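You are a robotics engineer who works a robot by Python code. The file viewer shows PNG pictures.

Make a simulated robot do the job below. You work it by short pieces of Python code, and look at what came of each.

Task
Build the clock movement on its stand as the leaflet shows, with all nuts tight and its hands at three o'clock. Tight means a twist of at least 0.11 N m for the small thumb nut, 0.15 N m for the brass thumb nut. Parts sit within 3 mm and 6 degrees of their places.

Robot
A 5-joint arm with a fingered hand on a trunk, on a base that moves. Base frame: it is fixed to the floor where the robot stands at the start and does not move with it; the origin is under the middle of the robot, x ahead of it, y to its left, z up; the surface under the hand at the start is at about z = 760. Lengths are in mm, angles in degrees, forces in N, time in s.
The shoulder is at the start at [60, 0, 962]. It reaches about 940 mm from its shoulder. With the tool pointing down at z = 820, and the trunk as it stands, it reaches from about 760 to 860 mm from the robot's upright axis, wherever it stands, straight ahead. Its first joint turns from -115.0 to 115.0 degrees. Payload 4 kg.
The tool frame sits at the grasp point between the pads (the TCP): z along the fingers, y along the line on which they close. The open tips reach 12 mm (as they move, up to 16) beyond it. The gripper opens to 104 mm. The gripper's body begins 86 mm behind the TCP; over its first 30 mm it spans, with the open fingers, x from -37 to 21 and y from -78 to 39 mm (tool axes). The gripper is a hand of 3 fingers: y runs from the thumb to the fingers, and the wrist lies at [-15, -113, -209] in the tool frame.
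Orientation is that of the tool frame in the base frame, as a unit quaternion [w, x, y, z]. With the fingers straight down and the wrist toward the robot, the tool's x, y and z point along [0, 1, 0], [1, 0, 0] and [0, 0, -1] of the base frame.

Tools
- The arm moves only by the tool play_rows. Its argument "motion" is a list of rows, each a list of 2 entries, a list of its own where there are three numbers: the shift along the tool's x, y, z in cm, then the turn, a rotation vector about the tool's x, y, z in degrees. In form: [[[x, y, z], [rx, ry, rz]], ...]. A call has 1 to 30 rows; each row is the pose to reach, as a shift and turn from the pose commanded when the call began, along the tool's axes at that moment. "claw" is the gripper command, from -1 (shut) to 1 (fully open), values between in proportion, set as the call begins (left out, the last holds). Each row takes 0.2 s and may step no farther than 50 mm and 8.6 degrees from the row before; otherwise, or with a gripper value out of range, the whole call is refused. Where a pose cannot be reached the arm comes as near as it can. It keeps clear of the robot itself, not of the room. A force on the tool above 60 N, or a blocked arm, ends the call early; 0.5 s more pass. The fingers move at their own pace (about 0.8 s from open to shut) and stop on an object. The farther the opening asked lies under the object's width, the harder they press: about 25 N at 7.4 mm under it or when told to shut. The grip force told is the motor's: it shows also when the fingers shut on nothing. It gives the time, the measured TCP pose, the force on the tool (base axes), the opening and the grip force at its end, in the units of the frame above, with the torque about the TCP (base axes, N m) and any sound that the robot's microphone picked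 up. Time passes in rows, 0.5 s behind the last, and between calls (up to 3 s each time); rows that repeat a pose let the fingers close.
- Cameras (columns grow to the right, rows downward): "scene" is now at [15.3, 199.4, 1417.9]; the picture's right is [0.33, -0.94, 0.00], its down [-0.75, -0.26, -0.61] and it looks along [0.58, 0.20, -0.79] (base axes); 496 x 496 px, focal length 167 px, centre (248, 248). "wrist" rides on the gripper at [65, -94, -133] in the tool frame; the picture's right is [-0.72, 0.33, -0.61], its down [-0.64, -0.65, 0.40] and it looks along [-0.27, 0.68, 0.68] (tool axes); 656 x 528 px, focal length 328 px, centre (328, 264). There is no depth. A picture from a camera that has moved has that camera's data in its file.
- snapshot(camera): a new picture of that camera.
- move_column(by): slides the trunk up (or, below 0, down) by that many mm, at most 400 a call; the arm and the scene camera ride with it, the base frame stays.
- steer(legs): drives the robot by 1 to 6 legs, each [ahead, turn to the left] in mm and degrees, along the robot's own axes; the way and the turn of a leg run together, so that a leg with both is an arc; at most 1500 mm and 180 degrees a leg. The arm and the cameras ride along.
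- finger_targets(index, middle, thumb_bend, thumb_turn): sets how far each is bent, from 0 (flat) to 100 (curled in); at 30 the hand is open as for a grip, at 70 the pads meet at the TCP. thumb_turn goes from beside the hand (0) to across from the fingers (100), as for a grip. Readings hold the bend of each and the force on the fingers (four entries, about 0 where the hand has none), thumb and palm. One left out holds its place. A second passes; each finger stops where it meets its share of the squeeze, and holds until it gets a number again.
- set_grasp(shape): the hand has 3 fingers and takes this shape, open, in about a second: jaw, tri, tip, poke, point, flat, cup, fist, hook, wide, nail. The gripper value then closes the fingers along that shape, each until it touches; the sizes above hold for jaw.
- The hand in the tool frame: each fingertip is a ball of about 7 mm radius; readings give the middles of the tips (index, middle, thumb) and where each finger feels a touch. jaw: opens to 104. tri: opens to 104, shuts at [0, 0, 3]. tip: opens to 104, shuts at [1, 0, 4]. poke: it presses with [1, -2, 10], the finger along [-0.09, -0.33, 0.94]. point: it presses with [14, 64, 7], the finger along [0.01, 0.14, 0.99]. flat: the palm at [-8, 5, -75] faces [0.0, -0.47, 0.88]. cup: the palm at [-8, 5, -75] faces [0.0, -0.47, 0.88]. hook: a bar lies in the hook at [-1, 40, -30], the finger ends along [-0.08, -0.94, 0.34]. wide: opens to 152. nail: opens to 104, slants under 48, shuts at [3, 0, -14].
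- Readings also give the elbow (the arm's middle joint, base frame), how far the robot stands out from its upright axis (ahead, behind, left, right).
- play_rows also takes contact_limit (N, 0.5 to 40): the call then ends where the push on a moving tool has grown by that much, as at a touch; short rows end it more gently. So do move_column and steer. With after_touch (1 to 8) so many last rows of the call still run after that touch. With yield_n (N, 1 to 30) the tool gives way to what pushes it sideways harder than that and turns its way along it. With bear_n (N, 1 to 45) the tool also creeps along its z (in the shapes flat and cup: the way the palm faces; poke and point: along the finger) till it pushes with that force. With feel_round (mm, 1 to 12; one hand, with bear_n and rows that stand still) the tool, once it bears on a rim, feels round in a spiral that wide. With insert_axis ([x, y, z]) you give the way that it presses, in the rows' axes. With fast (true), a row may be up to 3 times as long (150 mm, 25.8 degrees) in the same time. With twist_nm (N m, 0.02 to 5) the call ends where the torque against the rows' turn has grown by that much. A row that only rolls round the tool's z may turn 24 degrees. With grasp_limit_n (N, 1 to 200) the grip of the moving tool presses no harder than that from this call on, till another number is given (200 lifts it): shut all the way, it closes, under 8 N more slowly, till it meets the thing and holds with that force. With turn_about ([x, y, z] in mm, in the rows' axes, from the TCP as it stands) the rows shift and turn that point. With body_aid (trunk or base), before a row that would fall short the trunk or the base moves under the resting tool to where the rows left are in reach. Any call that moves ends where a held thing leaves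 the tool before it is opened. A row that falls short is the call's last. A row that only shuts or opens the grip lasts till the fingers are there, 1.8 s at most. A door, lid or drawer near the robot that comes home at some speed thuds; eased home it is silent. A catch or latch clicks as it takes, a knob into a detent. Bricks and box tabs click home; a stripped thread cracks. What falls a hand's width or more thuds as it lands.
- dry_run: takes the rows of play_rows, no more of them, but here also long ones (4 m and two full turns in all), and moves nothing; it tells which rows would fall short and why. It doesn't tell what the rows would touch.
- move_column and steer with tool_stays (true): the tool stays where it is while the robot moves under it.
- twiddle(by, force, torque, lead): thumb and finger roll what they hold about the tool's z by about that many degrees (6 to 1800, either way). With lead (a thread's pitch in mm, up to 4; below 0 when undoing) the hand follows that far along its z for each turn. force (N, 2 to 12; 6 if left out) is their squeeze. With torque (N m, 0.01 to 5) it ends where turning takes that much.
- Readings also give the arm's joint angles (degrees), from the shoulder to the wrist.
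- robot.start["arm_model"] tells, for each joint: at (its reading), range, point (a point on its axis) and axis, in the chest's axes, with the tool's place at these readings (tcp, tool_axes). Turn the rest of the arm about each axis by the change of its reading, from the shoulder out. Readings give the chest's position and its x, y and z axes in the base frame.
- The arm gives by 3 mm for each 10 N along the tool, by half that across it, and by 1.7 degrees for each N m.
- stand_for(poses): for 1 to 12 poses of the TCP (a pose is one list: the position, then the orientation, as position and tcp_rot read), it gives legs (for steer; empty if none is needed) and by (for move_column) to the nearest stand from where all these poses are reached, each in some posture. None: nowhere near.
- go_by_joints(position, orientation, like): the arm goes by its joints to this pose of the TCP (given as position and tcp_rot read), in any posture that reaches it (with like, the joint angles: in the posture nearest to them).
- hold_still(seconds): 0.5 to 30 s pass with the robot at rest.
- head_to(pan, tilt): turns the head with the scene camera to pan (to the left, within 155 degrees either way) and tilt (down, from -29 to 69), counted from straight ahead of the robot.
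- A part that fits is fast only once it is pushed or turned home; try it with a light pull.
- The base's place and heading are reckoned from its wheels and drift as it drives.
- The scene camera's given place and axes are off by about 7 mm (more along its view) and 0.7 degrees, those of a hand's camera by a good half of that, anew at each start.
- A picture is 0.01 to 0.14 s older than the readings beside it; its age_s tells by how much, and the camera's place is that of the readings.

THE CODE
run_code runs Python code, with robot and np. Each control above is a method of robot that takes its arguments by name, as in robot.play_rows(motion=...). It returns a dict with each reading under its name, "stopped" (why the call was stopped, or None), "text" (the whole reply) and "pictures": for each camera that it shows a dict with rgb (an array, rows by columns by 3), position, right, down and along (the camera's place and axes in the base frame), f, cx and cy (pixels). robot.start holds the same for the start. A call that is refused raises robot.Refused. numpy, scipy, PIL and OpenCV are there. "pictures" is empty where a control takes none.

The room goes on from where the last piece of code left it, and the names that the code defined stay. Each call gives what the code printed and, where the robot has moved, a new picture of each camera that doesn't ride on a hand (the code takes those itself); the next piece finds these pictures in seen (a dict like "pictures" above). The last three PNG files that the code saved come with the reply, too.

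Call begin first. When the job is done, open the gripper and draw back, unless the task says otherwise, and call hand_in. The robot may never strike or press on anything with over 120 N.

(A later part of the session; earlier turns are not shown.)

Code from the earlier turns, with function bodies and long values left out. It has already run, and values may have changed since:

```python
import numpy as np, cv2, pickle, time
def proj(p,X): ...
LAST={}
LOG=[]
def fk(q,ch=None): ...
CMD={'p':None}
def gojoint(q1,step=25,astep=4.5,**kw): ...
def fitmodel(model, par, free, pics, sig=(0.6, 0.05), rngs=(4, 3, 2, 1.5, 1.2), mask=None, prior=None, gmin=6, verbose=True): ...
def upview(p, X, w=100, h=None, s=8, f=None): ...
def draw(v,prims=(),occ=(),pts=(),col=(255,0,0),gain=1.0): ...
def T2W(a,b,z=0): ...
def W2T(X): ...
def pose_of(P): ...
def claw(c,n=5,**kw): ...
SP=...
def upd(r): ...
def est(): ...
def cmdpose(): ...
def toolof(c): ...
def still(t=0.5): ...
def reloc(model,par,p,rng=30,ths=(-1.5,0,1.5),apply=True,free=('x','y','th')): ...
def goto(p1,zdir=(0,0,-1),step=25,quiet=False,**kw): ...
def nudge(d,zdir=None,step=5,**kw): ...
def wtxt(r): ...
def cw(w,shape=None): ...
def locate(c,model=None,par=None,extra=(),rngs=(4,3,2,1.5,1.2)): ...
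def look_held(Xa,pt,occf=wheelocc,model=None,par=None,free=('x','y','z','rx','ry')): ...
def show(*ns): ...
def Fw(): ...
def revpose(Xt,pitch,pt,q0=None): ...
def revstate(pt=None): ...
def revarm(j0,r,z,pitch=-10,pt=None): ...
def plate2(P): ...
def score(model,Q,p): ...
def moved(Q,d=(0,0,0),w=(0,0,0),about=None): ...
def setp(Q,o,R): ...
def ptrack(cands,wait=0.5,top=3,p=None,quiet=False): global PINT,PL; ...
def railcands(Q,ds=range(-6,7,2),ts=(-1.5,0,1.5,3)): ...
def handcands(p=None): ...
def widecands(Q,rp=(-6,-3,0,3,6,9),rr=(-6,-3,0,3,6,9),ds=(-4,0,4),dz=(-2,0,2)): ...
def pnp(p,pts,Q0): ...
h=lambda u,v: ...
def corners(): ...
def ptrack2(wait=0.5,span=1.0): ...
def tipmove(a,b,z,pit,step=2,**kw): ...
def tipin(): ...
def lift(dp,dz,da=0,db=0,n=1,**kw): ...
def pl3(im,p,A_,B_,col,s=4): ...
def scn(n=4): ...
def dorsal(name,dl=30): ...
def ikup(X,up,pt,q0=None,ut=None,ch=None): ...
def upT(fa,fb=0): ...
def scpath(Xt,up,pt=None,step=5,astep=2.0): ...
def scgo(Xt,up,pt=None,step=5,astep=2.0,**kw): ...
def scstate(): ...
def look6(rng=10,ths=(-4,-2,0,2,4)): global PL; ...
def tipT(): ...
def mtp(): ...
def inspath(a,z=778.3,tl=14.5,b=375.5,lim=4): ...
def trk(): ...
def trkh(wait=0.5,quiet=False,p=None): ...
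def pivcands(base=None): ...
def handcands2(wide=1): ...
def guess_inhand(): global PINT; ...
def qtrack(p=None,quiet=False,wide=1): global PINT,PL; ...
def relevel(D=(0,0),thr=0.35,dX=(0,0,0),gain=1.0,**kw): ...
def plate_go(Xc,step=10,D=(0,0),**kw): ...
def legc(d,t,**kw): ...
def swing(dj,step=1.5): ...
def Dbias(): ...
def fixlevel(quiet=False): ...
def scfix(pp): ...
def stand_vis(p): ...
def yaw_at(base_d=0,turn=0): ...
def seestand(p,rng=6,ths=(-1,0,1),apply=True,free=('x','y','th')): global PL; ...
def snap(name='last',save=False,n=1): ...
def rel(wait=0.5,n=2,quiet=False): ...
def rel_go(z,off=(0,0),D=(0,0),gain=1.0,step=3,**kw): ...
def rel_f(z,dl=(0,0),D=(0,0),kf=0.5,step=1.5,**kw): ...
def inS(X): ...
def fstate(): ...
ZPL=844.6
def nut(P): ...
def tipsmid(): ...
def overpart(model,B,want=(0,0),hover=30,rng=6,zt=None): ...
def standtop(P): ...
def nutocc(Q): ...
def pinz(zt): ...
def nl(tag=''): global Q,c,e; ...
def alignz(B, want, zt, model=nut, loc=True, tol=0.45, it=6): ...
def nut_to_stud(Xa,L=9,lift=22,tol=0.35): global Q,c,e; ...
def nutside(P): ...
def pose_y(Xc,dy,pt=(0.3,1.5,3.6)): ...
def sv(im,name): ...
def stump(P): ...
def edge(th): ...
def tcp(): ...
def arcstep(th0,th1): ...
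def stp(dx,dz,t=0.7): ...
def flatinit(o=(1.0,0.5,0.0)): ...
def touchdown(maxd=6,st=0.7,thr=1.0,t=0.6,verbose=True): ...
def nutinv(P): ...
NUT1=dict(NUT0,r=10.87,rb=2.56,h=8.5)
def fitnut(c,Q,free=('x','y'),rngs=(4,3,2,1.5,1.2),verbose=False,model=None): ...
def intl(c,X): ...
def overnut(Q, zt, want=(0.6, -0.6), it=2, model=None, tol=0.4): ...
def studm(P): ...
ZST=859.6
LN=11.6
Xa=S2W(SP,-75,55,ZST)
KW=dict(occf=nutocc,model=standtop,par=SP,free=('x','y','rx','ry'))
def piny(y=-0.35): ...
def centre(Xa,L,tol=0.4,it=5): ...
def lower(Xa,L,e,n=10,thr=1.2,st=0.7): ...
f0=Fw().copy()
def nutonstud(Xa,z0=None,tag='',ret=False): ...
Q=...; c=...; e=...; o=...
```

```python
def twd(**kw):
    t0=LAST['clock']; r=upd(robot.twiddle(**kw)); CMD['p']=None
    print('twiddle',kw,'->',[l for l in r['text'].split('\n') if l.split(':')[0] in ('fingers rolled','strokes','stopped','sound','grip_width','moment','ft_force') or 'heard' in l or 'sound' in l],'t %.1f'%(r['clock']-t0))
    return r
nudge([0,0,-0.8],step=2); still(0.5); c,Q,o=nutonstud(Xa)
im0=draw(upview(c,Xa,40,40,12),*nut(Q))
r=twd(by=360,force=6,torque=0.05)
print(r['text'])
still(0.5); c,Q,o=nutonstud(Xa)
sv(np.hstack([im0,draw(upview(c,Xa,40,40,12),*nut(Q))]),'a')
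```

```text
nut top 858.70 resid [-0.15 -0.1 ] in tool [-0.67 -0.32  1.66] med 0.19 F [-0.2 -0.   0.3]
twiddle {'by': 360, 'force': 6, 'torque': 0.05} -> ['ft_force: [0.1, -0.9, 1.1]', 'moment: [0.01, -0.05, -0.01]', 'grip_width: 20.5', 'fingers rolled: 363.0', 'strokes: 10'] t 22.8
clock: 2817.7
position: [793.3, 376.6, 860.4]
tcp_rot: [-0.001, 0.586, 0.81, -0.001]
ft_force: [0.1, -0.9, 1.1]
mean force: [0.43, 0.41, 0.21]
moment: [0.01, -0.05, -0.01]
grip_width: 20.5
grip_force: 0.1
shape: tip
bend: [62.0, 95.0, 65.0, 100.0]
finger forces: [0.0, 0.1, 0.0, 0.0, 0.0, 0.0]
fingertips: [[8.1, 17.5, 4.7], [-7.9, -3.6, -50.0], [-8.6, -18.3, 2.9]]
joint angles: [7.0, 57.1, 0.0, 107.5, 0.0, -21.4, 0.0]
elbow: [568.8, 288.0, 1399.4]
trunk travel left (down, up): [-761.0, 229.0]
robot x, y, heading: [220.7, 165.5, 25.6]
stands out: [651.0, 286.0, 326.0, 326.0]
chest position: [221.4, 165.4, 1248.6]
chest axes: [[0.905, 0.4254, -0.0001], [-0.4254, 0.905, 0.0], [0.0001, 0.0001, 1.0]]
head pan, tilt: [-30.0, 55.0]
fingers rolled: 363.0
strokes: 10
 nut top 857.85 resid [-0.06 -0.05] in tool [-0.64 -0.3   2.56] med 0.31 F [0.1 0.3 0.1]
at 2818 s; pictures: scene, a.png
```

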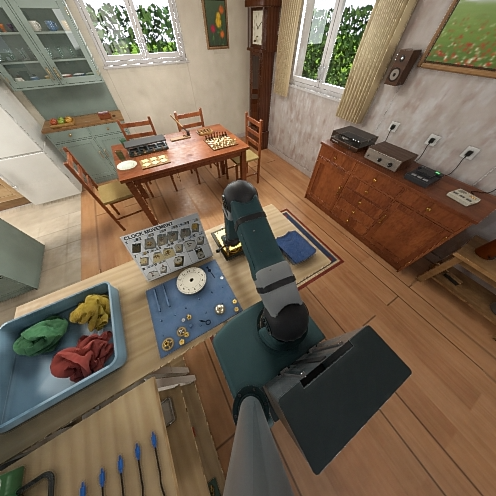

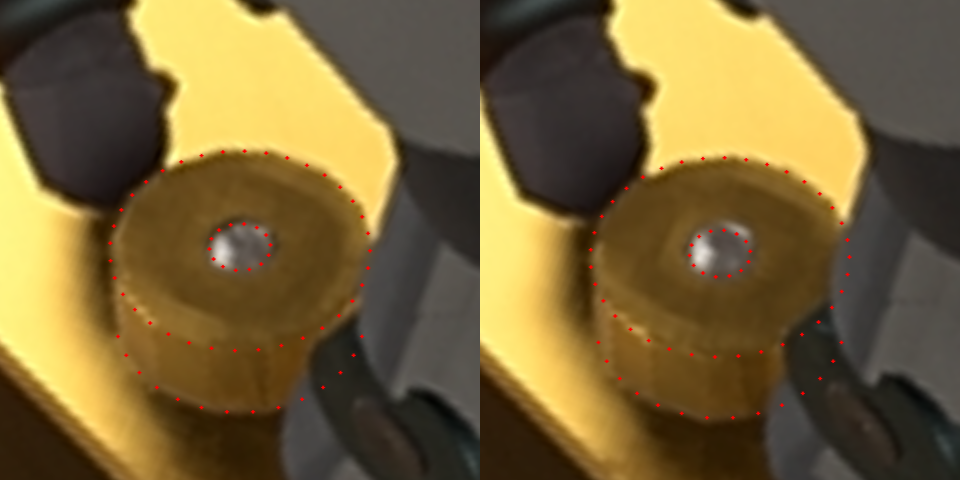

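```python
r=twd(by=900,force=6,torque=0.05,lead=0.8)
print(r['text'])
still(0.5); c,Q,o=nutonstud(Xa)
sv(draw(upview(c,Xa,50,50,12),*nut(Q)),'a')
```

```text
twiddle {'by': 900, 'force': 6, 'torque': 0.05, 'lead': 0.8} -> ['ft_force: [-1.1, 0.1, -0.3]', 'moment: [-0.01, -0.03, 0.0]', 'grip_width: 21.5', 'fingers rolled: 581.0', 'strokes: 14', 'stopped: the twist at the wrist rose to the torque asked for'] t 30.9
clock: 2849.1
position: [793.7, 377.4, 859.4]
tcp_rot: [-0.001, 0.586, 0.81, -0.001]
ft_force: [-1.1, 0.1, -0.3]
mean force: [-0.87, -0.45, 0.13]
moment: [-0.01, -0.03, 0.0]
grip_width: 21.5
grip_force: 0.0
shape: tip
bend: [61.0, 94.0, 61.0, 100.0]
finger forces: [0.2, 0.0, 0.1, 0.1, 0.0, 0.0]
fingertips: [[0.1, 17.9, 4.7], [-9.0, -3.0, -49.3], [0.6, -20.7, 3.2]]
joint angles: [7.0, 57.3, 0.0, 107.3, 0.0, -21.5, -0.1]
elbow: [568.4, 287.5, 1400.0]
trunk travel left (down, up): [-761.0, 229.0]
robot x, y, heading: [220.7, 165.5, 25.6]
stands out: [652.0, 286.0, 326.0, 326.0]
chest position: [221.3, 165.4, 1248.6]
chest axes: [[0.9049, 0.4256, -0.0001], [-0.4256, 0.9049, -0.0001], [0.0, 0.0001, 1.0]]
head pan, tilt: [-30.0, 55.0]
fingers rolled: 581.0
strokes: 14
stopped: the twist at the wrist rose to the torque asked for
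 nut top 856.29 resid [-0.07 -0.09] in tool [-0.19 -0.79  2.46] med 0.23 F [ 0.2 -0.2  0.1]
at 2850 s; pictures: scene, a.png
```

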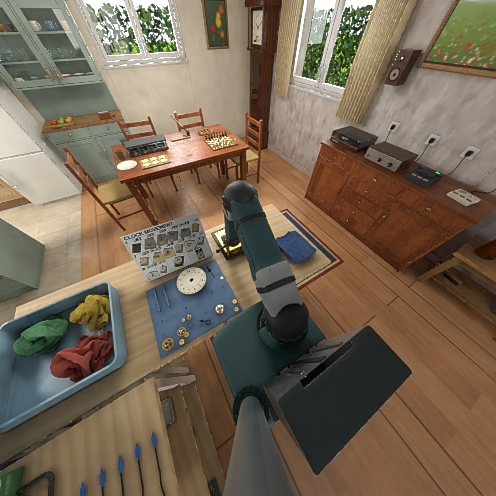

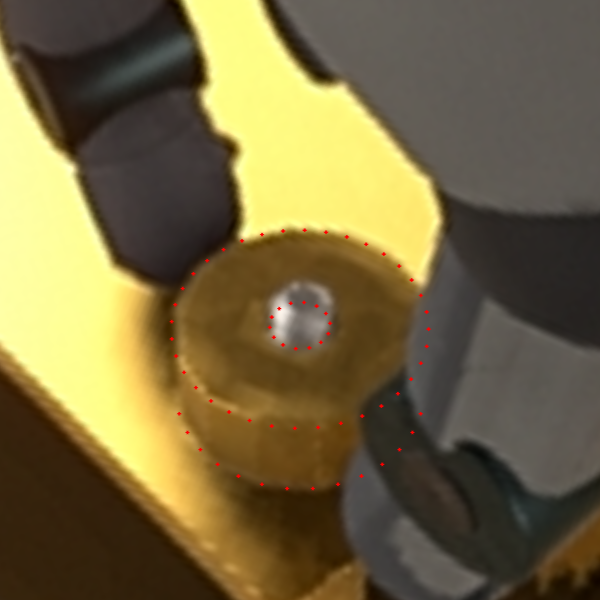

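```python
im0=draw(upview(c,Xa,40,40,12),gain=1.5)
r=twd(by=120,force=12,torque=0.2)
print(r['text'])
still(0.5); c,Q,o=nutonstud(Xa)
sv(np.hstack([im0,draw(upview(c,Xa,40,40,12),gain=1.5)]),'a')
```

```text
twiddle {'by': 120, 'force': 12, 'torque': 0.2} -> ['ft_force: [-0.2, 0.6, -0.8]', 'moment: [0.01, 0.01, 0.01]', 'grip_width: 37.1', 'fingers rolled: 60.0', 'strokes: 2', 'stopped: it turns too hard, or the strokes slip, at about 0.04 N m'] t 35.7
clock: 2885.4
position: [789.9, 390.2, 860.0]
tcp_rot: [0.004, 0.572, 0.82, -0.001]
ft_force: [-0.2, 0.6, -0.8]
moment: [0.01, 0.01, 0.01]
grip_width: 37.1
grip_force: 0.0
shape: tip
bend: [55.0, 93.0, 56.0, 100.0]
finger forces: [0.0, 0.0, 0.0, 0.0, 0.1, 0.1]
fingertips: [[0.7, 25.3, 3.6], [-8.7, -3.1, -46.2], [-0.1, -27.1, 2.8]]
joint angles: [5.4, 57.2, 0.0, 107.0, 0.0, -21.3, -0.6]
elbow: [563.1, 294.1, 1403.0]
trunk travel left (down, up): [-761.0, 229.0]
robot x, y, heading: [220.7, 165.5, 25.6]
stands out: [661.0, 286.0, 326.0, 326.0]
chest position: [221.3, 165.6, 1248.6]
chest axes: [[0.905, 0.4254, -0.0001], [-0.4254, 0.905, -0.0002], [0.0, 0.0002, 1.0]]
head pan, tilt: [-30.0, 55.0]
fingers rolled: 60.0
strokes: 2
stopped: it turns too hard, or the strokes slip, at about 0.04 N m
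 nut top 856.15 resid [-0.08 -0.09] in tool [-15.36  -3.14   4.48] med 0.23 F [-0.2 -0.1 -0. ]
at 2886 s; pictures: scene, a.png
```

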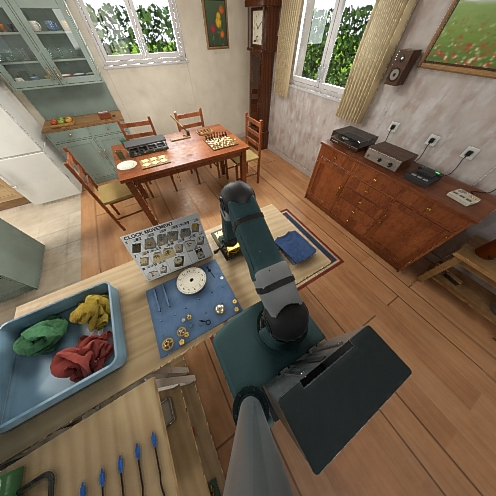

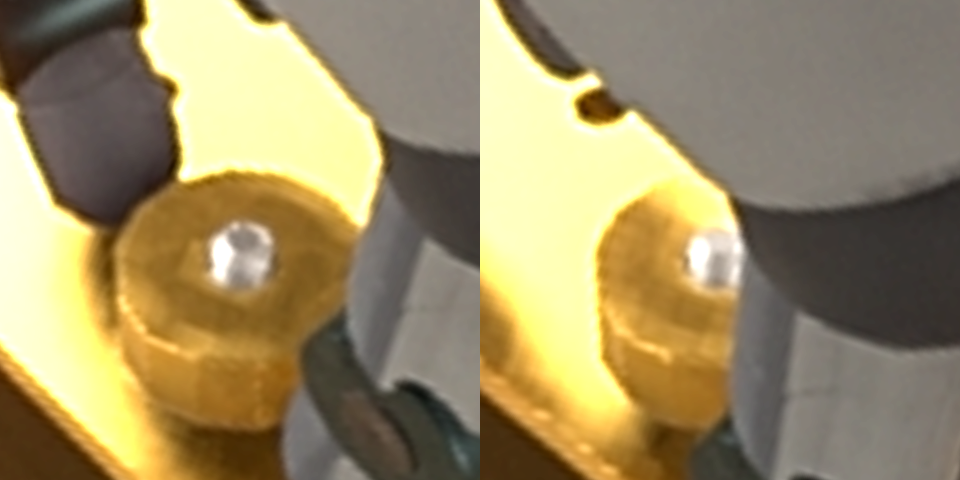

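```python
print(locate.d)
nudge([0,0,16],zdir=(0,0,-1),step=5,contact_limit=3); still(0.5)
c=snap(n=2); OCC2=nutocc(Q); Qs=reloc(standtop,SP,c,rng=4,ths=(-1,0,1),apply=False); OCC2=[]
goto(Xa*[1,1,0]+[0,0,876],step=5,contact_limit=3); still(0.5)
c=snap(n=2); OCC2=nutocc(Q); Qs=reloc(standtop,SP,c,rng=4,ths=(-1,0,1),apply=False); OCC2=[]
c,Q,o=nutonstud(Xa)
sv(draw(upview(c,Xa,120,100,7),*standtop(SP)),'a')
print(robot.start['arm_model'])
```

```text
[0.31 0.36 0.29]
n 113 med 0.11 x=847.13(0.07) y=215.36(0.06) th=23.64(0.06)
shift [-0.81  0.24  0.  ] -0.10
t2889 T [786.9 -87.7 876.1] yaw -6.9 z [0.002, -0.001, -1.0] F [0.1, 0.4, 0.4] M [-0.03, 0.01, 0.0] w 37.1 gf 0.2 stop None {}
n 120 med 0.13 x=846.45(0.07) y=215.28(0.05) th=23.57(0.05)
shift [-0.16  0.05  0.  ] -0.04
 nut top 856.06 resid [-0.1  -0.18] in tool [ 0.38 -0.53 19.01] med 0.29 F [ 0.2 -0.4  0.1]
{'at': [-1.04, 0.66, 0.0, 107.07, 0.0, 35.28, 0.85], 'range': [[-112.0, 112.0], [-18.0, 155.0], [0.0, 0.0], [2.0, 147.0], [0.0, 0.0], [-115.0, 115.0], [-172.0, 172.0]], 'point': [[60.0, -0.1, -99.9], [60.0, -0.1, 0.1], [61.2, -0.1, 101.9], [101.2, 0.6, 339.0], [220.7, 2.8, 340.0], [450.4, 7.0, 266.6], [492.5, 7.8, 210.7]], 'axis': [[0.0, 0.0001, -1.0], [-0.0182, 0.9998, 0.0001], [0.0, 0.0, 0.0], [-0.0182, 0.9998, 0.0001], [0.0, 0.0, 0.0], [-0.0182, 0.9998, 0.0001], [0.6017, 0.011, -0.7987]], 'slides': [False, False, False, False, False, False, False], 'tcp': [563.7, 24.7, 57.5], 'tool_axes': [[-0.0064, 0.9999, 0.009], [1.0, 0.0064, -0.0001], [-0.0002, 0.009, -1.0]]}
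at 2889 s; pictures: scene, a.png
```

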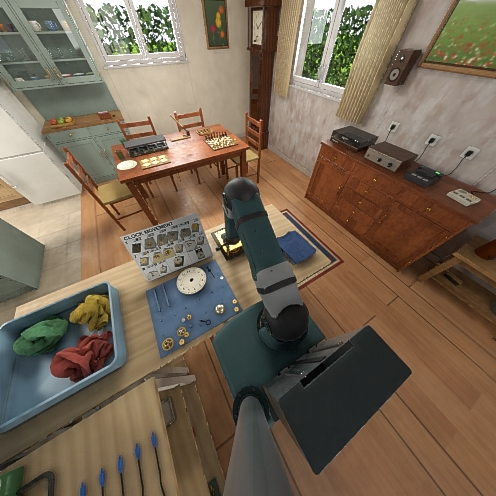

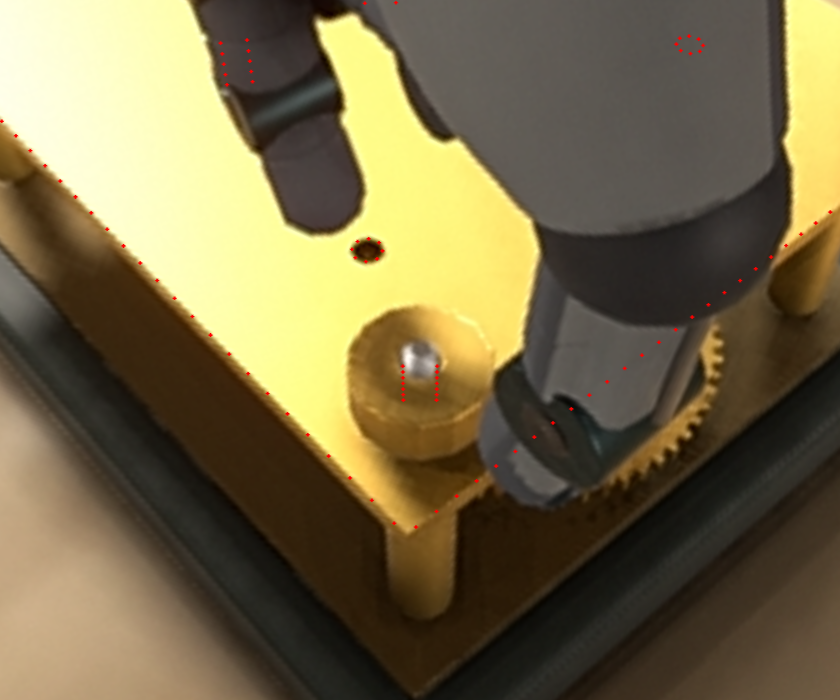

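```python
def nut12(P):
    o=np.array([P['x'],P['y'],P['z']]); Rc=P['R']; pr=[]
    V=[o+Rc*np.array([np.cos(a),np.sin(a),0]) for a in np.radians(P['ph']+30*np.arange(12))]
    for k in range(12): pr.append(('seg',V[k],V[(k+1)%12],4))
    cp=nut12.cam; d=cp-o; d[2]=0; d/=np.linalg.norm(d)
    for k in nut12.ks: pr.append(('seg',V[k]-[0,0,1.2],V[k]-[0,0,P['h']-1.0],5))
    return pr,[]
def nutangle(c,Q,nb=180):
    # unwrap the near side of the head and find the facet borders (period 30 deg)
    o=pose_of(Q)[0]; d=c['position']-o; a0=np.degrees(np.arctan2(d[1],d[0]))
    A=a0+np.linspace(-70,70,141); Z=np.linspace(1.5,Q['h']-1.5,8)
    P=np.array([[o+[10.8*np.cos(np.radians(a)),10.8*np.sin(np.radians(a)),-z] for a in A] for z in Z]).reshape(-1,3)
    uv=proj(c,P).astype(np.float32)-0.5
    im=cv2.remap(c['rgb'].astype(np.float32),uv[:,0].reshape(8,-1),uv[:,1].reshape(8,-1),cv2.INTER_CUBIC)
    return A,im
def strip(c,Q):
    A,im=nutangle(c,Q); s=cv2.resize(np.clip(im*1.5,0,255).astype(np.uint8),(141*6,60),interpolation=cv2.INTER_CUBIC)
    for i,a in enumerate(A):
        if int(round(a))%10==0: cv2.line(s,(i*6+3,0),(i*6+3,8),(255,0,0),1)
        if int(round(a))%30==0: cv2.putText(s,str(int(round(a))),(i*6-8,20),0,0.4,(255,0,0))
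    return s
def centre_on(Xa,ztcp,want=(0.2,-0.4),it=4,tol=0.6):
    for i in range(it):
        still(0.5); c,Q,o=nutonstud(Xa)
        e=np.array([o[0]-want[0],o[1]-want[1],0]); d=toolof(c)[1]@e; d[2]=ztcp-toolof(c)[0][2]
        if np.linalg.norm(d)<tol or i==it-1: break
        nudge(d*(1 if np.linalg.norm(d)>3 else 0.7),zdir=(0,0,-1),step=3)
    return c,Q,o
claw(cw(29),3)
c,Q,o=centre_on(Xa,859.0)
S=[strip(c,Q)]; im0=draw(upview(c,Xa,35.25,35,12),gain=1.5)
r=twd(by=70,force=12)
claw(cw(29),3); still(0.5); c,Q,o=nutonstud(Xa); S.append(strip(c,Q))
sv(np.vstack(S+[np.hstack([im0,draw(upview(c,Xa,35.25,35,12),gain=1.5)])]),'a')
```

```text
nut top 855.95 resid [-0.02 -0.14] in tool [ 0.37 -0.54 19.09] med 0.34 F [ 0.   0.  -0.2]
 nut top 856.12 resid [-0.12 -0.1 ] in tool [-0.08  0.04  2.07] med 0.23 F [ 0.1 -0.6  0.1]
 nut top 855.95 resid [-0.09 -0.15] in tool [-0.2   0.18  3.24] med 0.17 F [ 0.1 -0.   0.2]
 nut top 856.09 resid [-0.1 -0.1] in tool [ 0.23 -0.76  2.96] med 0.22 F [-0.2 -0.1 -0.2]
twiddle {'by': 70, 'force': 12} -> ['ft_force: [0.6, -0.8, -0.2]', 'moment: [0.0, 0.0, 0.01]', 'grip_width: 26.6', 'fingers rolled: 47.0', 'strokes: 2', 'stopped: it turns too hard, or the strokes slip, at about 0.15 N m'] t 7.3
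 nut top 855.97 resid [-0.1  -0.11] in tool [ 0.37 -0.13  3.44] med 0.19 F [-0.2  0.1  0.1]
at 2904 s; pictures: scene, a.png
```

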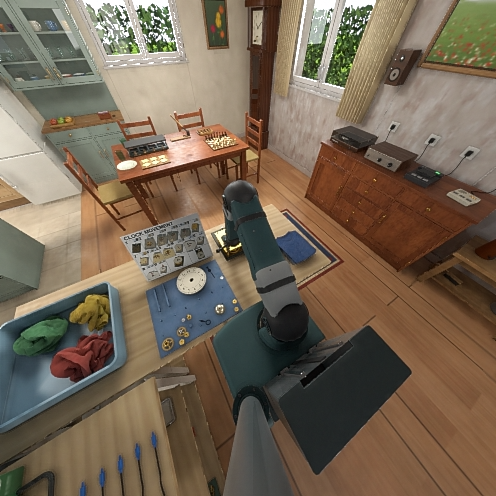

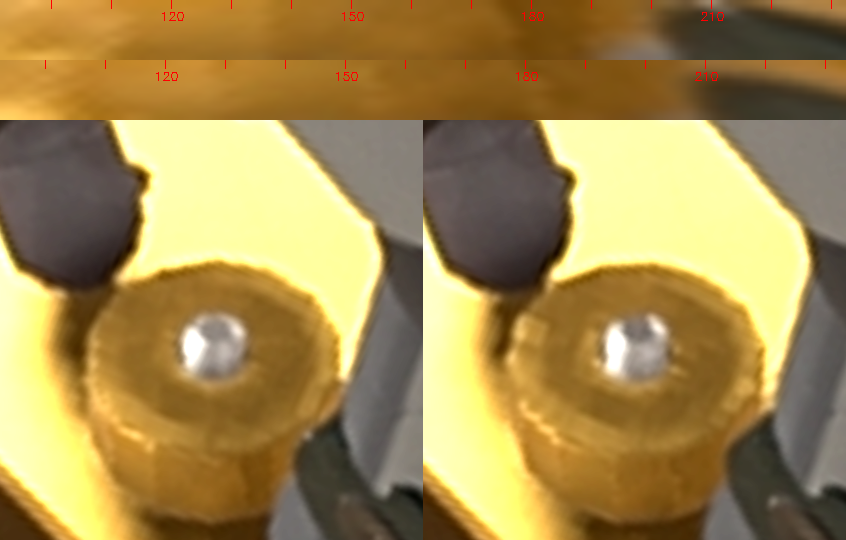

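```python
def polyphase(c,Q,verbose=False):
    o=pose_of(Q)[0]; d=c['position']-o; a0=np.degrees(np.arctan2(d[1],d[0]))
    A=a0+180+np.arange(-85,86,2.0); Rr=np.linspace(9,13,41)
    P=np.array([[o+[r*np.cos(np.radians(a)),r*np.sin(np.radians(a)),-0.2] for a in A] for r in Rr]).reshape(-1,3)
    uv=proj(c,P).astype(np.float32)-0.5
    im=cv2.remap(c['rgb'].astype(np.float32),uv[:,0].reshape(41,-1),uv[:,1].reshape(41,-1),cv2.INTER_CUBIC)[:,:,1]
    lo=im[:6].mean(0); hi=im[-6:].mean(0); ok=(hi-lo)>45
    t=np.clip((im-lo)/(hi-lo+1e-6),-0.1,1.1); re=13.05-t.sum(0)*0.1
    a=np.radians(A[ok]); re=re[ok]
    if ok.sum()<20: return None
    best=[]
    for ph in np.arange(0,30,0.5):
        dd=((A[ok]-ph)%30)-15; f=1/np.cos(np.radians(dd))*10.8
        B=np.c_[np.ones_like(a),np.cos(a),np.sin(a),np.cos(2*a),np.sin(2*a)]
        s=np.linalg.lstsq(B,re-f,rcond=None)[0]; best.append(np.std(re-f-B@s))
    best=np.array(best); k=best.argmin()
    if verbose: print('   phase %.1f rms %.3f (worst %.3f) n %d'%(k*0.5,best[k],best.max(),ok.sum()))
    return k*0.5
for i in range(3): polyphase(snap(n=2),Q,True) if i else polyphase(c,Q,True)
PP=np.array([0.2,-0.4,3.7])
psi0=np.degrees(np.arctan2(*est()[1][[1,0],1])); print(psi0)
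def ypose(X,psi,pt=None):
    d=np.array([np.cos(np.radians(psi)),np.sin(np.radians(psi)),0])
    q,e=ikup(X,d,PP if pt is None else pt,ut=np.array([0,1.,0])); assert e<0.5,e
    return q
for dp in (20,10,0,-10,-20):
    q=ypose(np.r_[Xa[:2],855.3],psi0+dp); print(dp,q.round(1),fk(q)[1][:,2].round(2))
show('runposes'); show('Fw')
```

```text
phase 2.5 rms 0.127 (worst 0.165) n 60
   phase 6.5 rms 0.120 (worst 0.183) n 58
   phase 6.5 rms 0.120 (worst 0.183) n 58
16.802906264024504
20 [  5.4  57.4 108.3 -25.1 -23.2] [ 0.15 -0.2  -0.97]
10 [  6.2  57.3 107.4 -22.2 -11.6] [ 0.06 -0.11 -0.99]
0 [  7.1  57.3 107.3 -21.7  -0.1] [ 0. -0. -1.]
-10 [  7.8  57.6 108.1 -23.2  11.5] [-0.01  0.12 -0.99]
-20 [  8.5  58.1 109.7 -27.2  23.4] [ 0.01  0.25 -0.97]
## runposes (poses, **kw) r=None; L50:; i=each(range(0,len(poses),30)); r=play(*(poses[i:(i+30)]),**{}+kw); if r['stopped'] ->L114; ->L50; L114:; print('STOPPED',r['stopped']); ?; return r; L150:; ?; return r 

## Fw () if LAST.get('mean force') ->L104; LAST.get('mean force'); L104:; f=np.array(LAST['ft_force']); return W2T((Rz(G['th'])@f))
at 2904 s; pictures: none, as the robot has not moved
```

```python
def psinow(): 
    R=est()[1]; return np.degrees(np.arctan2(R[1,1],R[0,1]))
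def ygo(X,psi,step=4,astep=3.0,**kw):
    q=ypose(X,psi); P,R=fk(q); return gojoint(q,step=step,astep=astep,**kw)
def Mz(n=4):
    m=[]
    for i in range(n): r=still(0.5); m.append(r['moment'][2])
    return np.mean(m)
def ycentre(Xn,psi,Xc=None,it=4,tol=0.6):
    # Xn: wanted pinch point (model frame). returns commanded point
    Xc=Xn.copy() if Xc is None else Xc.copy()
    for i in range(it):
        ygo(Xc,psi); still(0.5); c,Q,o=nutonstud(np.r_[Xn[:2],ZST])
        tp,tR=toolof(c)[:2]; e=Xn-(tp+tR@PP); print('    err',(tR.T@e).round(2))
        if np.linalg.norm(e)<tol: break
        Xc=Xc+0.7*e
    return Xc,c,Q
Xn=np.r_[Xa[:2],855.3]
ygo(Xn+[0,0,3],psi0); ygo(Xn+[0,0,3],psi0+18)
Xc,c,Q=ycentre(Xn,psi0+18)
still(0.8); f0=Fw().copy(); m0=Mz(); print(f0,m0)
claw(-1,8,grasp_limit_n=5); still(0.5); print(wtxt(LAST))
claw(-1,5,grasp_limit_n=20); still(0.8); print(wtxt(LAST),Mz()-m0)
c=snap(n=2); sv(draw(upview(c,Xa,60,50,12),gain=1.3),'a')
```

```text
nut top 856.27 resid [0.01 0.05] in tool [ 0.97 -1.08  2.91] med 0.30 F [-0. -0.  0.]
    err [ 0.98 -0.68  0.15]
 nut top 856.12 resid [0.   0.12] in tool [ 0.22 -1.89  3.04] med 0.31 F [ 0.4 -0.4 -0. ]
    err [ 0.2  -1.49  0.14]
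 nut top 856.10 resid [-0.    0.07] in tool [-0.26  0.22  3.07] med 0.33 F [-0.1  0.1  0.5]
    err [-0.28  0.62  0.15]
 nut top 856.23 resid [-0.03  0.04] in tool [-0.38  0.06  2.38] med 0.34 F [ 0.2 -0.3  2. ]
    err [-0.37  0.45 -0.42]
[0.09 0.61 1.22] -0.0025
['ft_force: [2.4, 1.4, 2.7]', 'mean force: [1.82, 0.92, 2.27]', 'moment: [0.03, -0.02, 0.04]', 'grip_width: 15.0', 'grip_force: 5.2', 'shape: tip', 'bend: [63.0, 100.0, 63.0, 100.0]', 'finger forces: [9.2, 0.1, 0.0, 0.1, 4.3, 0.0]', 'fingertips: [[-0.1, 14.4, 3.5], [-9.0, -2.2, -57.2], [-0.4, -17.0, 3.1]]', 'touch: [[0.9, 11.5, 7.3], -, [-1.0, -11.0, 3.4]]']
['ft_force: [0.5, 2.7, 1.3]', 'mean force: [0.15, 2.21, 2.07]', 'moment: [0.07, -0.06, -0.05]', 'grip_width: 13.3', 'grip_force: 19.9', 'shape: tip', 'bend: [64.0, 100.0, 63.0, 100.0]', 'finger forces: [22.3, 0.1, 0.1, 0.0, 18.6, 0.0]', 'fingertips: [[-0.1, 14.4, 3.5], [-8.8, -2.4, -57.2], [1.5, -15.2, 2.3]]', 'touch: [[1.3, 9.6, 5.0], -, [-2.1, -11.0, 3.6]]'] -0.0375
at 2920 s; pictures: scene, a.png
```

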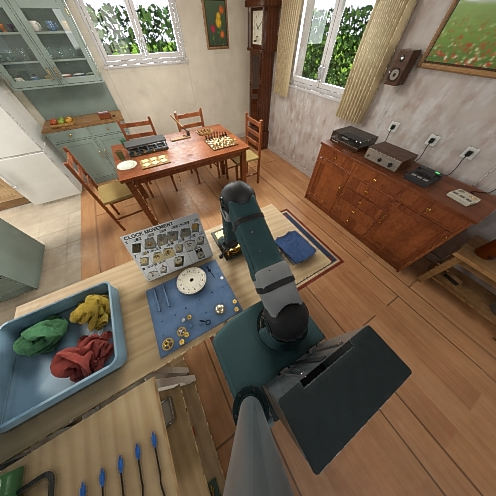

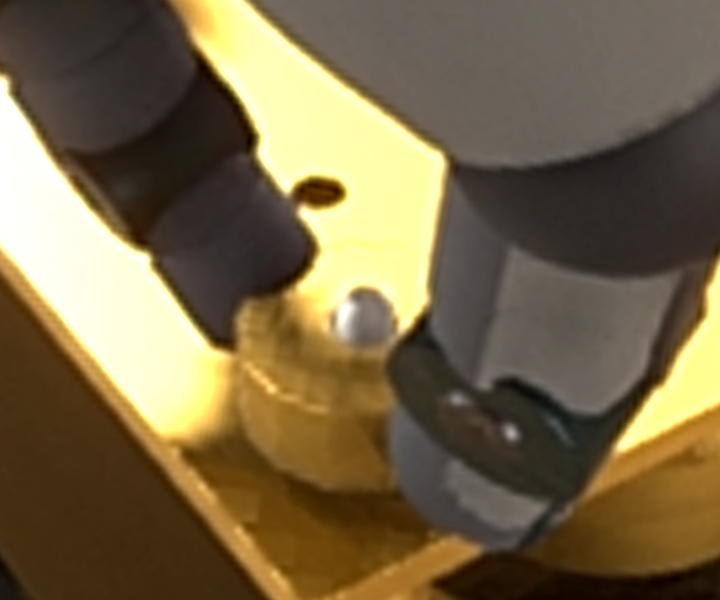

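```python
def ratchet(Xc,a,b,st=3.0,lim=0.22):
    out=[]
    for dp in np.arange(a-st,b-0.1,-st):
        ygo(Xc,psi0+dp); m=Mz(2); F=Fw()
        ft=LAST['fingertips']; tc=LAST.get('touch')
        print('dp %.0f psi %.1f Mz %.3f'%(dp,psinow()-psi0,m),'F',F.round(1),'ff',LAST['finger forces'][0],LAST['finger forces'][4],'tips x',ft[0][0],ft[2][0],'touch',tc[0] if tc else None,tc[2] if tc else None,LAST.get('sound',''))
        out.append(m)
        if m>lim:
            m2=Mz(3); print('   again %.3f'%m2)
            if m2>lim-0.02: break
        if np.linalg.norm(F)>14 or not tc or tc[0] is None or tc[2] is None: break
    return out
Xc=Xc+[0,0,0.4]
out=ratchet(Xc,18,-18)
c=snap(n=2); sv(draw(upview(c,Xa,60,50,12),gain=1.3),'a')
```

```text
dp 15 psi 14.9 Mz -0.030 F [1.  1.1 0.4] ff 20.8 17.8 tips x -0.2 0.0 touch [-0.2, 9.7, 5.1] [-2.0, -11.3, 3.6] 
dp 12 psi 11.9 Mz -0.030 F [ 1.5  3.  -0.8] ff 21.6 18.5 tips x -0.2 -0.4 touch [0.0, 9.3, 5.4] [-3.8, -11.5, 2.8] 
dp 9 psi 9.0 Mz 0.040 F [ 3.3  4.1 -2.6] ff 21.7 16.9 tips x -0.2 -0.7 touch [-0.9, 8.3, 3.9] [-2.9, -11.6, 3.0] 
dp 6 psi 6.2 Mz 0.090 F [ 2.2  4.8 -2.2] ff 21.5 17.5 tips x -0.2 -1.4 touch [-0.7, 8.5, 4.1] [-0.7, -10.2, 2.7] 
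dp 3 psi 3.2 Mz 0.120 F [2.  5.1 0. ] ff 21.6 17.5 tips x -0.7 -1.1 touch [-0.4, 8.7, 4.1] [-1.8, -10.9, 3.5] 
dp 0 psi 0.3 Mz 0.170 F [ 4.7  5.3 -0.3] ff 24.0 17.6 tips x 1.5 -0.8 touch [-1.0, 9.5, 5.1] [-0.5, -9.6, 3.1] 
dp -3 psi -2.9 Mz 0.155 F [ 2.9  3.8 -0. ] ff 22.5 18.0 tips x 1.5 -0.6 touch [0.0, 9.2, 3.9] [-1.6, -9.7, 2.4] 
dp -6 psi -5.5 Mz 0.185 F [ 4.6  6.3 -1.6] ff 23.9 18.0 tips x 1.5 0.8 touch [-1.1, 8.8, 3.9] [-0.1, -11.1, 3.7] 
dp -9 psi -8.9 Mz 0.180 F [ 3.9  5.3 -0.1] ff 23.1 17.9 tips x 1.2 1.1 touch [-0.7, 8.8, 3.6] [1.2, -10.9, 3.4] 
dp -12 psi -11.8 Mz 0.165 F [ 3.7  6.1 -1.2] ff 22.9 18.2 tips x 1.2 1.1 touch [-0.8, 8.6, 4.0] [0.6, -10.8, 3.0] 
dp -15 psi -14.9 Mz 0.175 F [ 4.9  6.4 -1.4] ff 24.9 19.5 tips x -0.2 0.8 touch [-1.7, 9.5, 4.2] [0.7, -11.3, 3.4] 
dp -18 psi -17.6 Mz 0.190 F [ 4.9  6.1 -0. ] ff 24.7 19.7 tips x -0.2 -0.5 touch [-0.7, 8.7, 4.1] [0.0, -11.0, 3.3]
at 2941 s; pictures: scene, a.png
```

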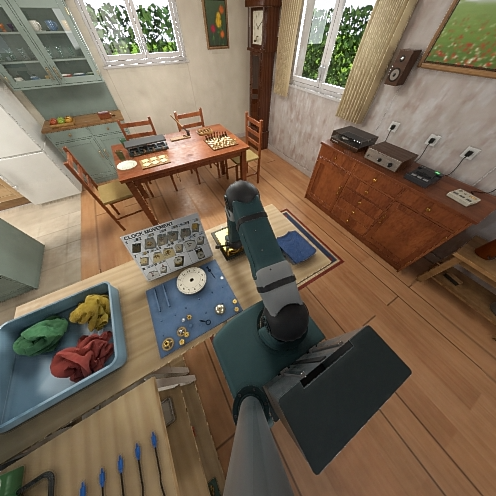

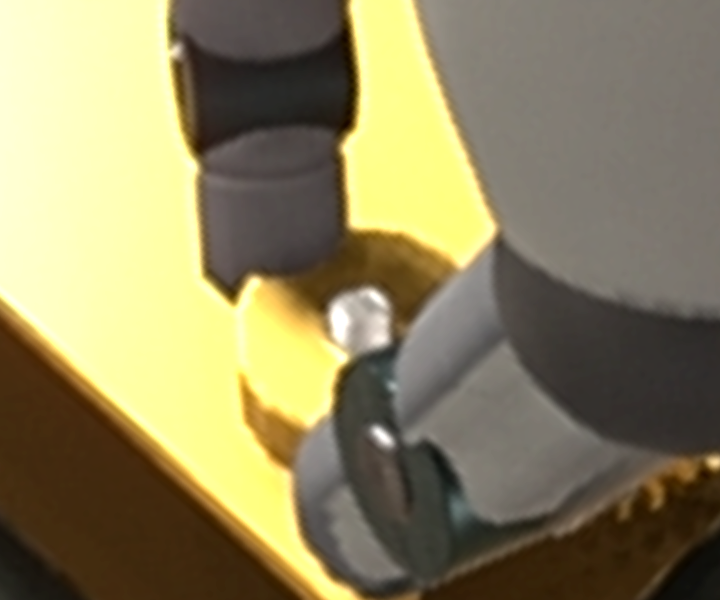

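```python
def ratchet(Xc,a,b,st=3.0,lim=0.21):
    out=[]; Xc=Xc.copy()
    for dp in np.arange(a-st,b-0.1,-st):
        ygo(Xc,psi0+dp); m=Mz(3); F=Fw()
        ft=LAST['fingertips']; tc=LAST.get('touch')
        print('dp %.0f Mz %.3f'%(psinow()-psi0,m),'F',F.round(1),'ff',LAST['finger forces'][0],LAST['finger forces'][4],'touch',tc[0] if tc else None,tc[2] if tc else None,LAST.get('sound',''))
        out.append(m)
        if len(out)>1 and (out[-1]+out[-2])/2>lim: break
        if np.linalg.norm(F)>14 or not tc or tc[0] is None or tc[2] is None: break
        Xc[:2]+=0.07*T2W(F[0],F[1],0)[:2]
    return out,Xc
def stroke(Xn,Xc=None,a=18,b=-20,lim=0.21,sq=22):
    claw(cw(30),4); 
    X1=Xn if Xc is None else Xc
    ygo(X1+[0,0,2.5],psinow()); ygo(X1+[0,0,2.5],psi0+a)
    Xc,c,Q=ycentre(Xn,psi0+a,Xc,it=3,tol=0.8)
    claw(-1,8,grasp_limit_n=5); claw(-1,5,grasp_limit_n=sq); still(0.5)
    out,Xc=ratchet(Xc,a,b,lim=lim)
    claw(cw(30),5,grasp_limit_n=5)
    return out,Xc
claw(cw(30),5); still(0.5); print(Mz(2))
Xn=np.r_[Xa[:2],855.7]
out,Xc=stroke(Xn,Xc)
still(0.5);c,Q,o=nutonstud(Xa); sv(draw(upview(c,Xa,60,50,12),gain=1.0),'a')
```

```text
0.005
 nut top 856.11 resid [-0.05  0.02] in tool [-0.13  0.57  3.98] med 0.40 F [-0.3 -0.1  0.1]
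    err [-0.24  0.97  0.68]
 nut top 856.26 resid [-0.04  0.03] in tool [ 0.07 -0.07  3.02] med 0.29 F [-0.3 -0.2  0.1]
    err [-0.01  0.33 -0.14]
dp 15 Mz 0.003 F [-1.1 -9.1  3. ] ff 19.8 22.0 touch [5.1, 10.2, 3.2] [1.8, -11.3, 1.5] 
dp 12 Mz 0.093 F [ -0.  -10.1   0.3] ff 19.4 22.8 touch [5.4, 10.0, 4.0] [3.9, -11.2, 1.7] 
dp 9 Mz -0.007 F [11.6  4.1 -1.5] ff 24.4 0.0 touch [4.1, 5.1, 1.0] None 
 nut top 856.07 resid [-0.02 -0.04] in tool [ 0.59 -8.36  4.86] med 0.16 F [-2.3 -1.8  0.7]
at 2967 s; pictures: scene, a.png
```

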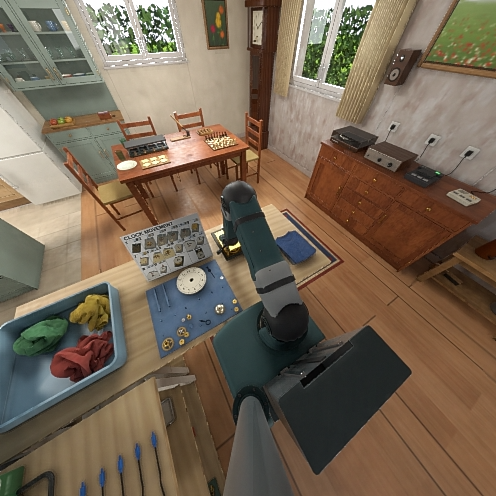

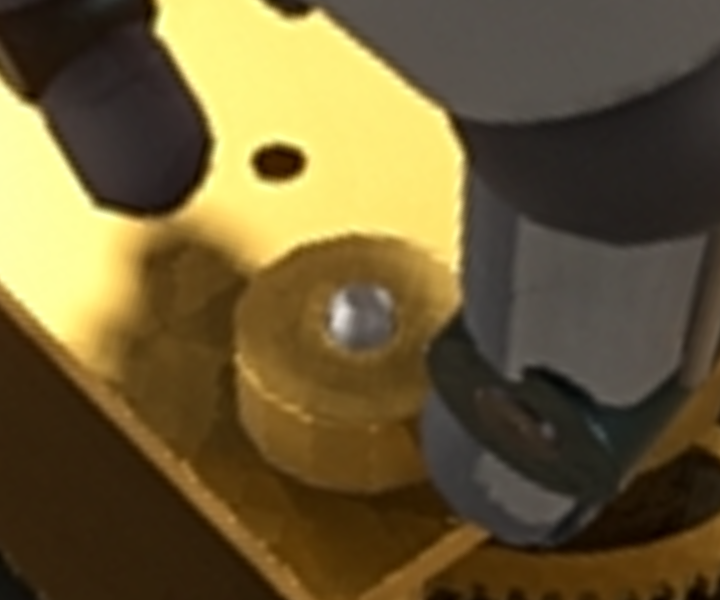

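```python
for t in LOG[-12:]:
    d={l.split(':')[0]:l.split(':',1)[1] for l in t.split('\n') if ':' in l}
    print([d.get(k) for k in ('clock','position','ft_force','moment','grip_width','grip_force','fingertips','touch','stopped','sound')])
c=snap(n=2); OCC2=nutocc(Q); Qs=reloc(standtop,SP,c,rng=10,ths=(-2,-1,0,1,2),apply=False); OCC2=[]
print(Xc-Xn, cmdpose()[0]-est()[0], LAST['position'])
sv(draw(upview(c,Xa,160,120,5),*standtop(SP)),'a')
```

```text
[' 2943.2', ' [793.9, 378.4, 858.7]', ' [-0.7, 0.7, -1.6]', ' [0.01, -0.01, 0.01]', ' 33.3', ' 0.1', ' [[0.2, 23.0, 4.3], [-9.2, -3.6, -46.5], [0.6, -23.7, 3.1]]', None, None, None]
[' 2945.6', ' [793.9, 378.4, 858.7]', ' [0.0, 0.2, 0.0]', ' [0.01, -0.02, 0.03]', ' 33.2', ' 0.0', ' [[0.2, 23.0, 4.3], [-9.2, -3.6, -46.5], [0.6, -23.7, 3.1]]', None, None, None]
[' 2946.6', ' [792.7, 373.4, 862.6]', ' [0.5, 0.1, -0.7]', ' [-0.01, 0.0, -0.01]', ' 33.2', ' 0.1', ' [[0.2, 23.0, 4.3], [-9.2, -3.6, -46.5], [0.6, -23.7, 3.1]]', None, None, None]
[' 2950.1', ' [793.1, 375.7, 861.6]', ' [0.5, -0.3, -0.2]', ' [0.0, -0.03, 0.03]', ' 33.2', ' 0.0', ' [[0.2, 23.0, 4.3], [-9.2, -3.6, -46.5], [0.6, -23.7, 3.1]]', None, None, None]
[' 2950.4', ' [790.9, 375.6, 860.1]', ' [0.2, 0.0, -0.1]', ' [0.03, 0.01, 0.01]', ' 33.2', ' 0.1', ' [[0.2, 23.0, 4.3], [-9.2, -3.6, -46.5], [0.6, -23.7, 3.1]]', None, None, None]
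[' 2951.4', ' [793.5, 375.4, 859.3]', ' [-0.2, -0.6, -0.7]', ' [0.0, -0.01, 0.05]', ' 33.2', ' 0.1', ' [[0.2, 23.0, 4.3], [-9.2, -3.6, -46.5], [0.6, -23.7, 3.1]]', None, None, None]
[' 2954.8', ' [793.7, 375.5, 859.6]', ' [-1.7, -0.7, 0.2]', ' [0.01, 0.0, 0.0]', ' 19.6', ' 3.9', ' [[0.0, 14.2, 3.1], [-8.1, -3.8, -53.8], [-0.2, -17.4, 3.2]]', ' [[0.7, 10.1, 3.2], -, [2.2, -11.0, 3.2]]', None, None]
[' 2955.9', ' [793.0, 374.5, 860.1]', ' [1.2, -3.7, 0.5]', ' [0.03, -0.05, -0.05]', ' 16.5', ' 21.9', ' [[4.0, 13.5, 2.9], [-8.4, -1.9, -57.7], [-0.2, -14.3, 2.0]]', ' [[4.8, 9.7, 3.9], -, [1.7, -10.5, 1.7]]', None, None]
[' 2957.1', ' [793.0, 374.6, 859.8]', ' [3.1, -7.0, 2.4]', ' [0.02, -0.04, -0.04]', ' 16.2', ' 22.6', ' [[3.8, 12.7, 4.0], [-8.4, -1.9, -57.7], [0.2, -15.2, 2.3]]', ' [[5.2, 10.4, 3.7], -, [2.0, -10.5, 2.2]]', None, None]
[' 2959.2', ' [793.1, 373.5, 859.4]', ' [3.7, -8.2, 1.1]', ' [-0.01, -0.05, 0.06]', ' 16.1', ' 22.1', ' [[3.4, 14.4, 3.3], [-8.4, -1.9, -57.7], [0.4, -14.2, 2.5]]', ' [[4.8, 9.9, 4.1], -, [2.7, -11.4, 2.1]]', None, None]
[' 2961.6', ' [798.1, 378.3, 859.3]', ' [11.1, 3.2, -4.5]', ' [-0.07, -0.04, -0.04]', ' 13.0', ' 22.1', ' [[4.4, 8.7, 2.3], [-8.4, -1.9, -57.7], [14.9, 4.4, -4.9]]', ' [[5.5, 4.6, 1.8], -, -]', None, None]
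[' 2966.9', ' [800.3, 379.8, 861.0]', ' [-0.5, -2.2, 0.2]', ' [0.02, 0.03, 0.05]', ' 33.1', ' 0.0', ' [[0.0, 21.7, 3.7], [-8.8, -3.9, -48.1], [-1.9, -25.1, 2.6]]', ' [-, -, [0.1, -18.9, 1.8]]', None, None]
n 122 med 0.16 x=846.61(0.06) y=214.54(0.05) th=23.69(0.05)
shift [-0.    0.79  0.  ] -0.15
[ 0.34 -1.24 -0.53] [-7.5  -3.43 -2.67] [763.38, 239.0, 861.2]
at 2967 s; pictures: a.png
```

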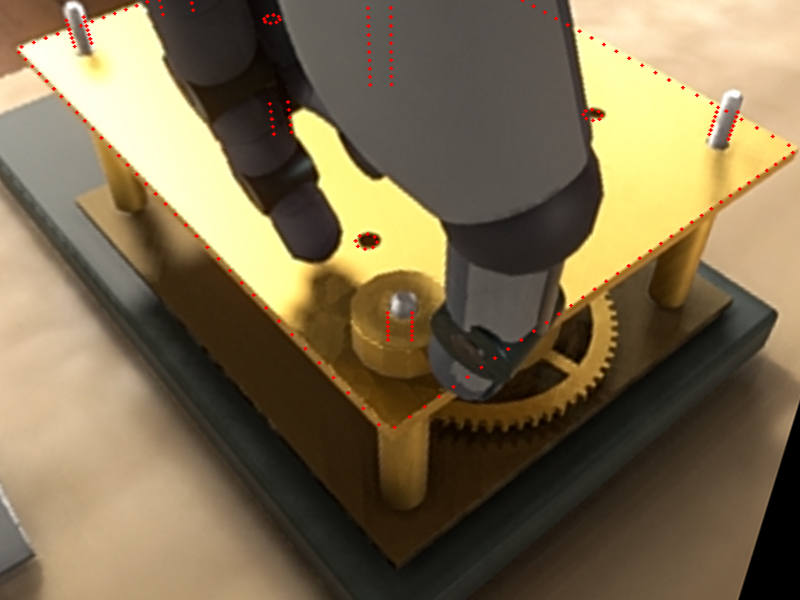

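```python
CMD['p']=None
def tx():
    tc=LAST.get('touch'); 
    return None if (not tc or tc[0] is None or tc[2] is None) else (tc[0][0],tc[2][0])
def stroke(Xn,Xc=None,a=16,b=-20,lim=0.205,sq=19,dx=0):
    claw(cw(30),4); CMD['p']=None
    X1=Xn if Xc is None else Xc
    ygo(X1+[0,0,2.5],psinow()); ygo(X1+[0,0,2.5],psi0+a)
    Xc,c,Q=ycentre(Xn+dx*np.array([-np.sin(np.radians(psi0+a)),np.cos(np.radians(psi0+a)),0]),psi0+a,Xc,it=3,tol=0.8) if dx==0 else ycentre(Xn,psi0+a,Xc,it=3,tol=0.8)
    claw(-1,8,grasp_limit_n=5)
    for f in (10,15,sq):
        claw(-1,3,grasp_limit_n=f); still(0.5); t=tx(); F=Fw(); print('  sq',f,LAST['grip_force'],t,F.round(1),LAST['fingertips'][0],LAST['fingertips'][2])
        if t is None or abs(t[0]+t[1])>5 or np.linalg.norm(F[:2])>6.5:
            claw(cw(30),5,grasp_limit_n=5); CMD['p']=None; print('  bad grip'); return None,Xc
    out,Xc=ratchet(Xc,a,b,lim=lim)
    claw(cw(30),5,grasp_limit_n=5); CMD['p']=None
    return out,Xc
Xn=np.r_[Xa[:2],855.4]
out,Xc=stroke(Xn)
still(0.5);c,Q,o=nutonstud(Xa); sv(draw(upview(c,Xa,60,50,12),gain=1.0),'a')
```

```text
nut top 856.02 resid [-0.09 -0.11] in tool [0.39 6.02 2.32] med 0.36 F [ 3.  -1.4  2.2]
    err [ 0.31  6.42 -0.78]
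 nut top 856.05 resid [-0.09 -0.1 ] in tool [0.4  4.44 2.58] med 0.33 F [ 0.5 -0.8  2.4]
    err [ 0.32  4.84 -0.48]
 nut top 856.18 resid [-0.13 -0.1 ] in tool [-0.17 -0.04  2.72] med 0.39 F [-0.4 -0.2  0.5]
    err [-0.22  0.37 -0.22]
  sq 10 9.8 (1.8, 2.0) [-1.2 -2.   0.4] [0.9, 13.9, 3.9] [0.8, -15.5, 3.0]
  sq 15 15.1 (1.4, 2.2) [-0.9 -3.5  0.4] [0.9, 13.9, 3.9] [0.8, -15.5, 3.0]
  sq 19 18.7 (0.4, 1.0) [-1.4 -4.4  0.1] [-0.2, 13.8, 3.5] [0.1, -14.3, 3.6]
dp 13 Mz 0.083 F [-1.4 -4.6  2.5] ff 17.8 18.5 touch [0.3, 10.9, 4.9] [1.2, -10.9, 2.8] 
dp 10 Mz 0.070 F [-0.7 -1.8  2.8] ff 17.6 16.2 touch [1.0, 11.7, 4.3] [0.7, -9.9, 4.3] 
dp 7 Mz 0.010 F [1.  4.6 0.4] ff 17.8 17.2 touch [-0.1, 11.1, 3.7] [2.3, -9.2, 3.2] 
dp 3 Mz -0.127 F [0.7 4.3 1. ] ff 17.7 19.6 touch [4.3, 9.9, 4.8] [2.3, -9.1, 3.0] 
dp 1 Mz -0.083 F [0.3 4.8 1.9] ff 17.5 18.3 touch [5.2, 9.9, 4.8] [2.0, -9.1, 3.3] 
dp -2 Mz 0.080 F [-1.2 19.7 -0. ] ff 22.7 16.8 touch [0.6, 6.1, 1.0] [-1.8, -8.0, 2.0] 
 nut top 856.11 resid [-0.08 -0.39] in tool [-7.9   2.9   1.39] med 0.62 F [-1.2  0.5  4. ]
at 3000 s; pictures: scene, a.png
```

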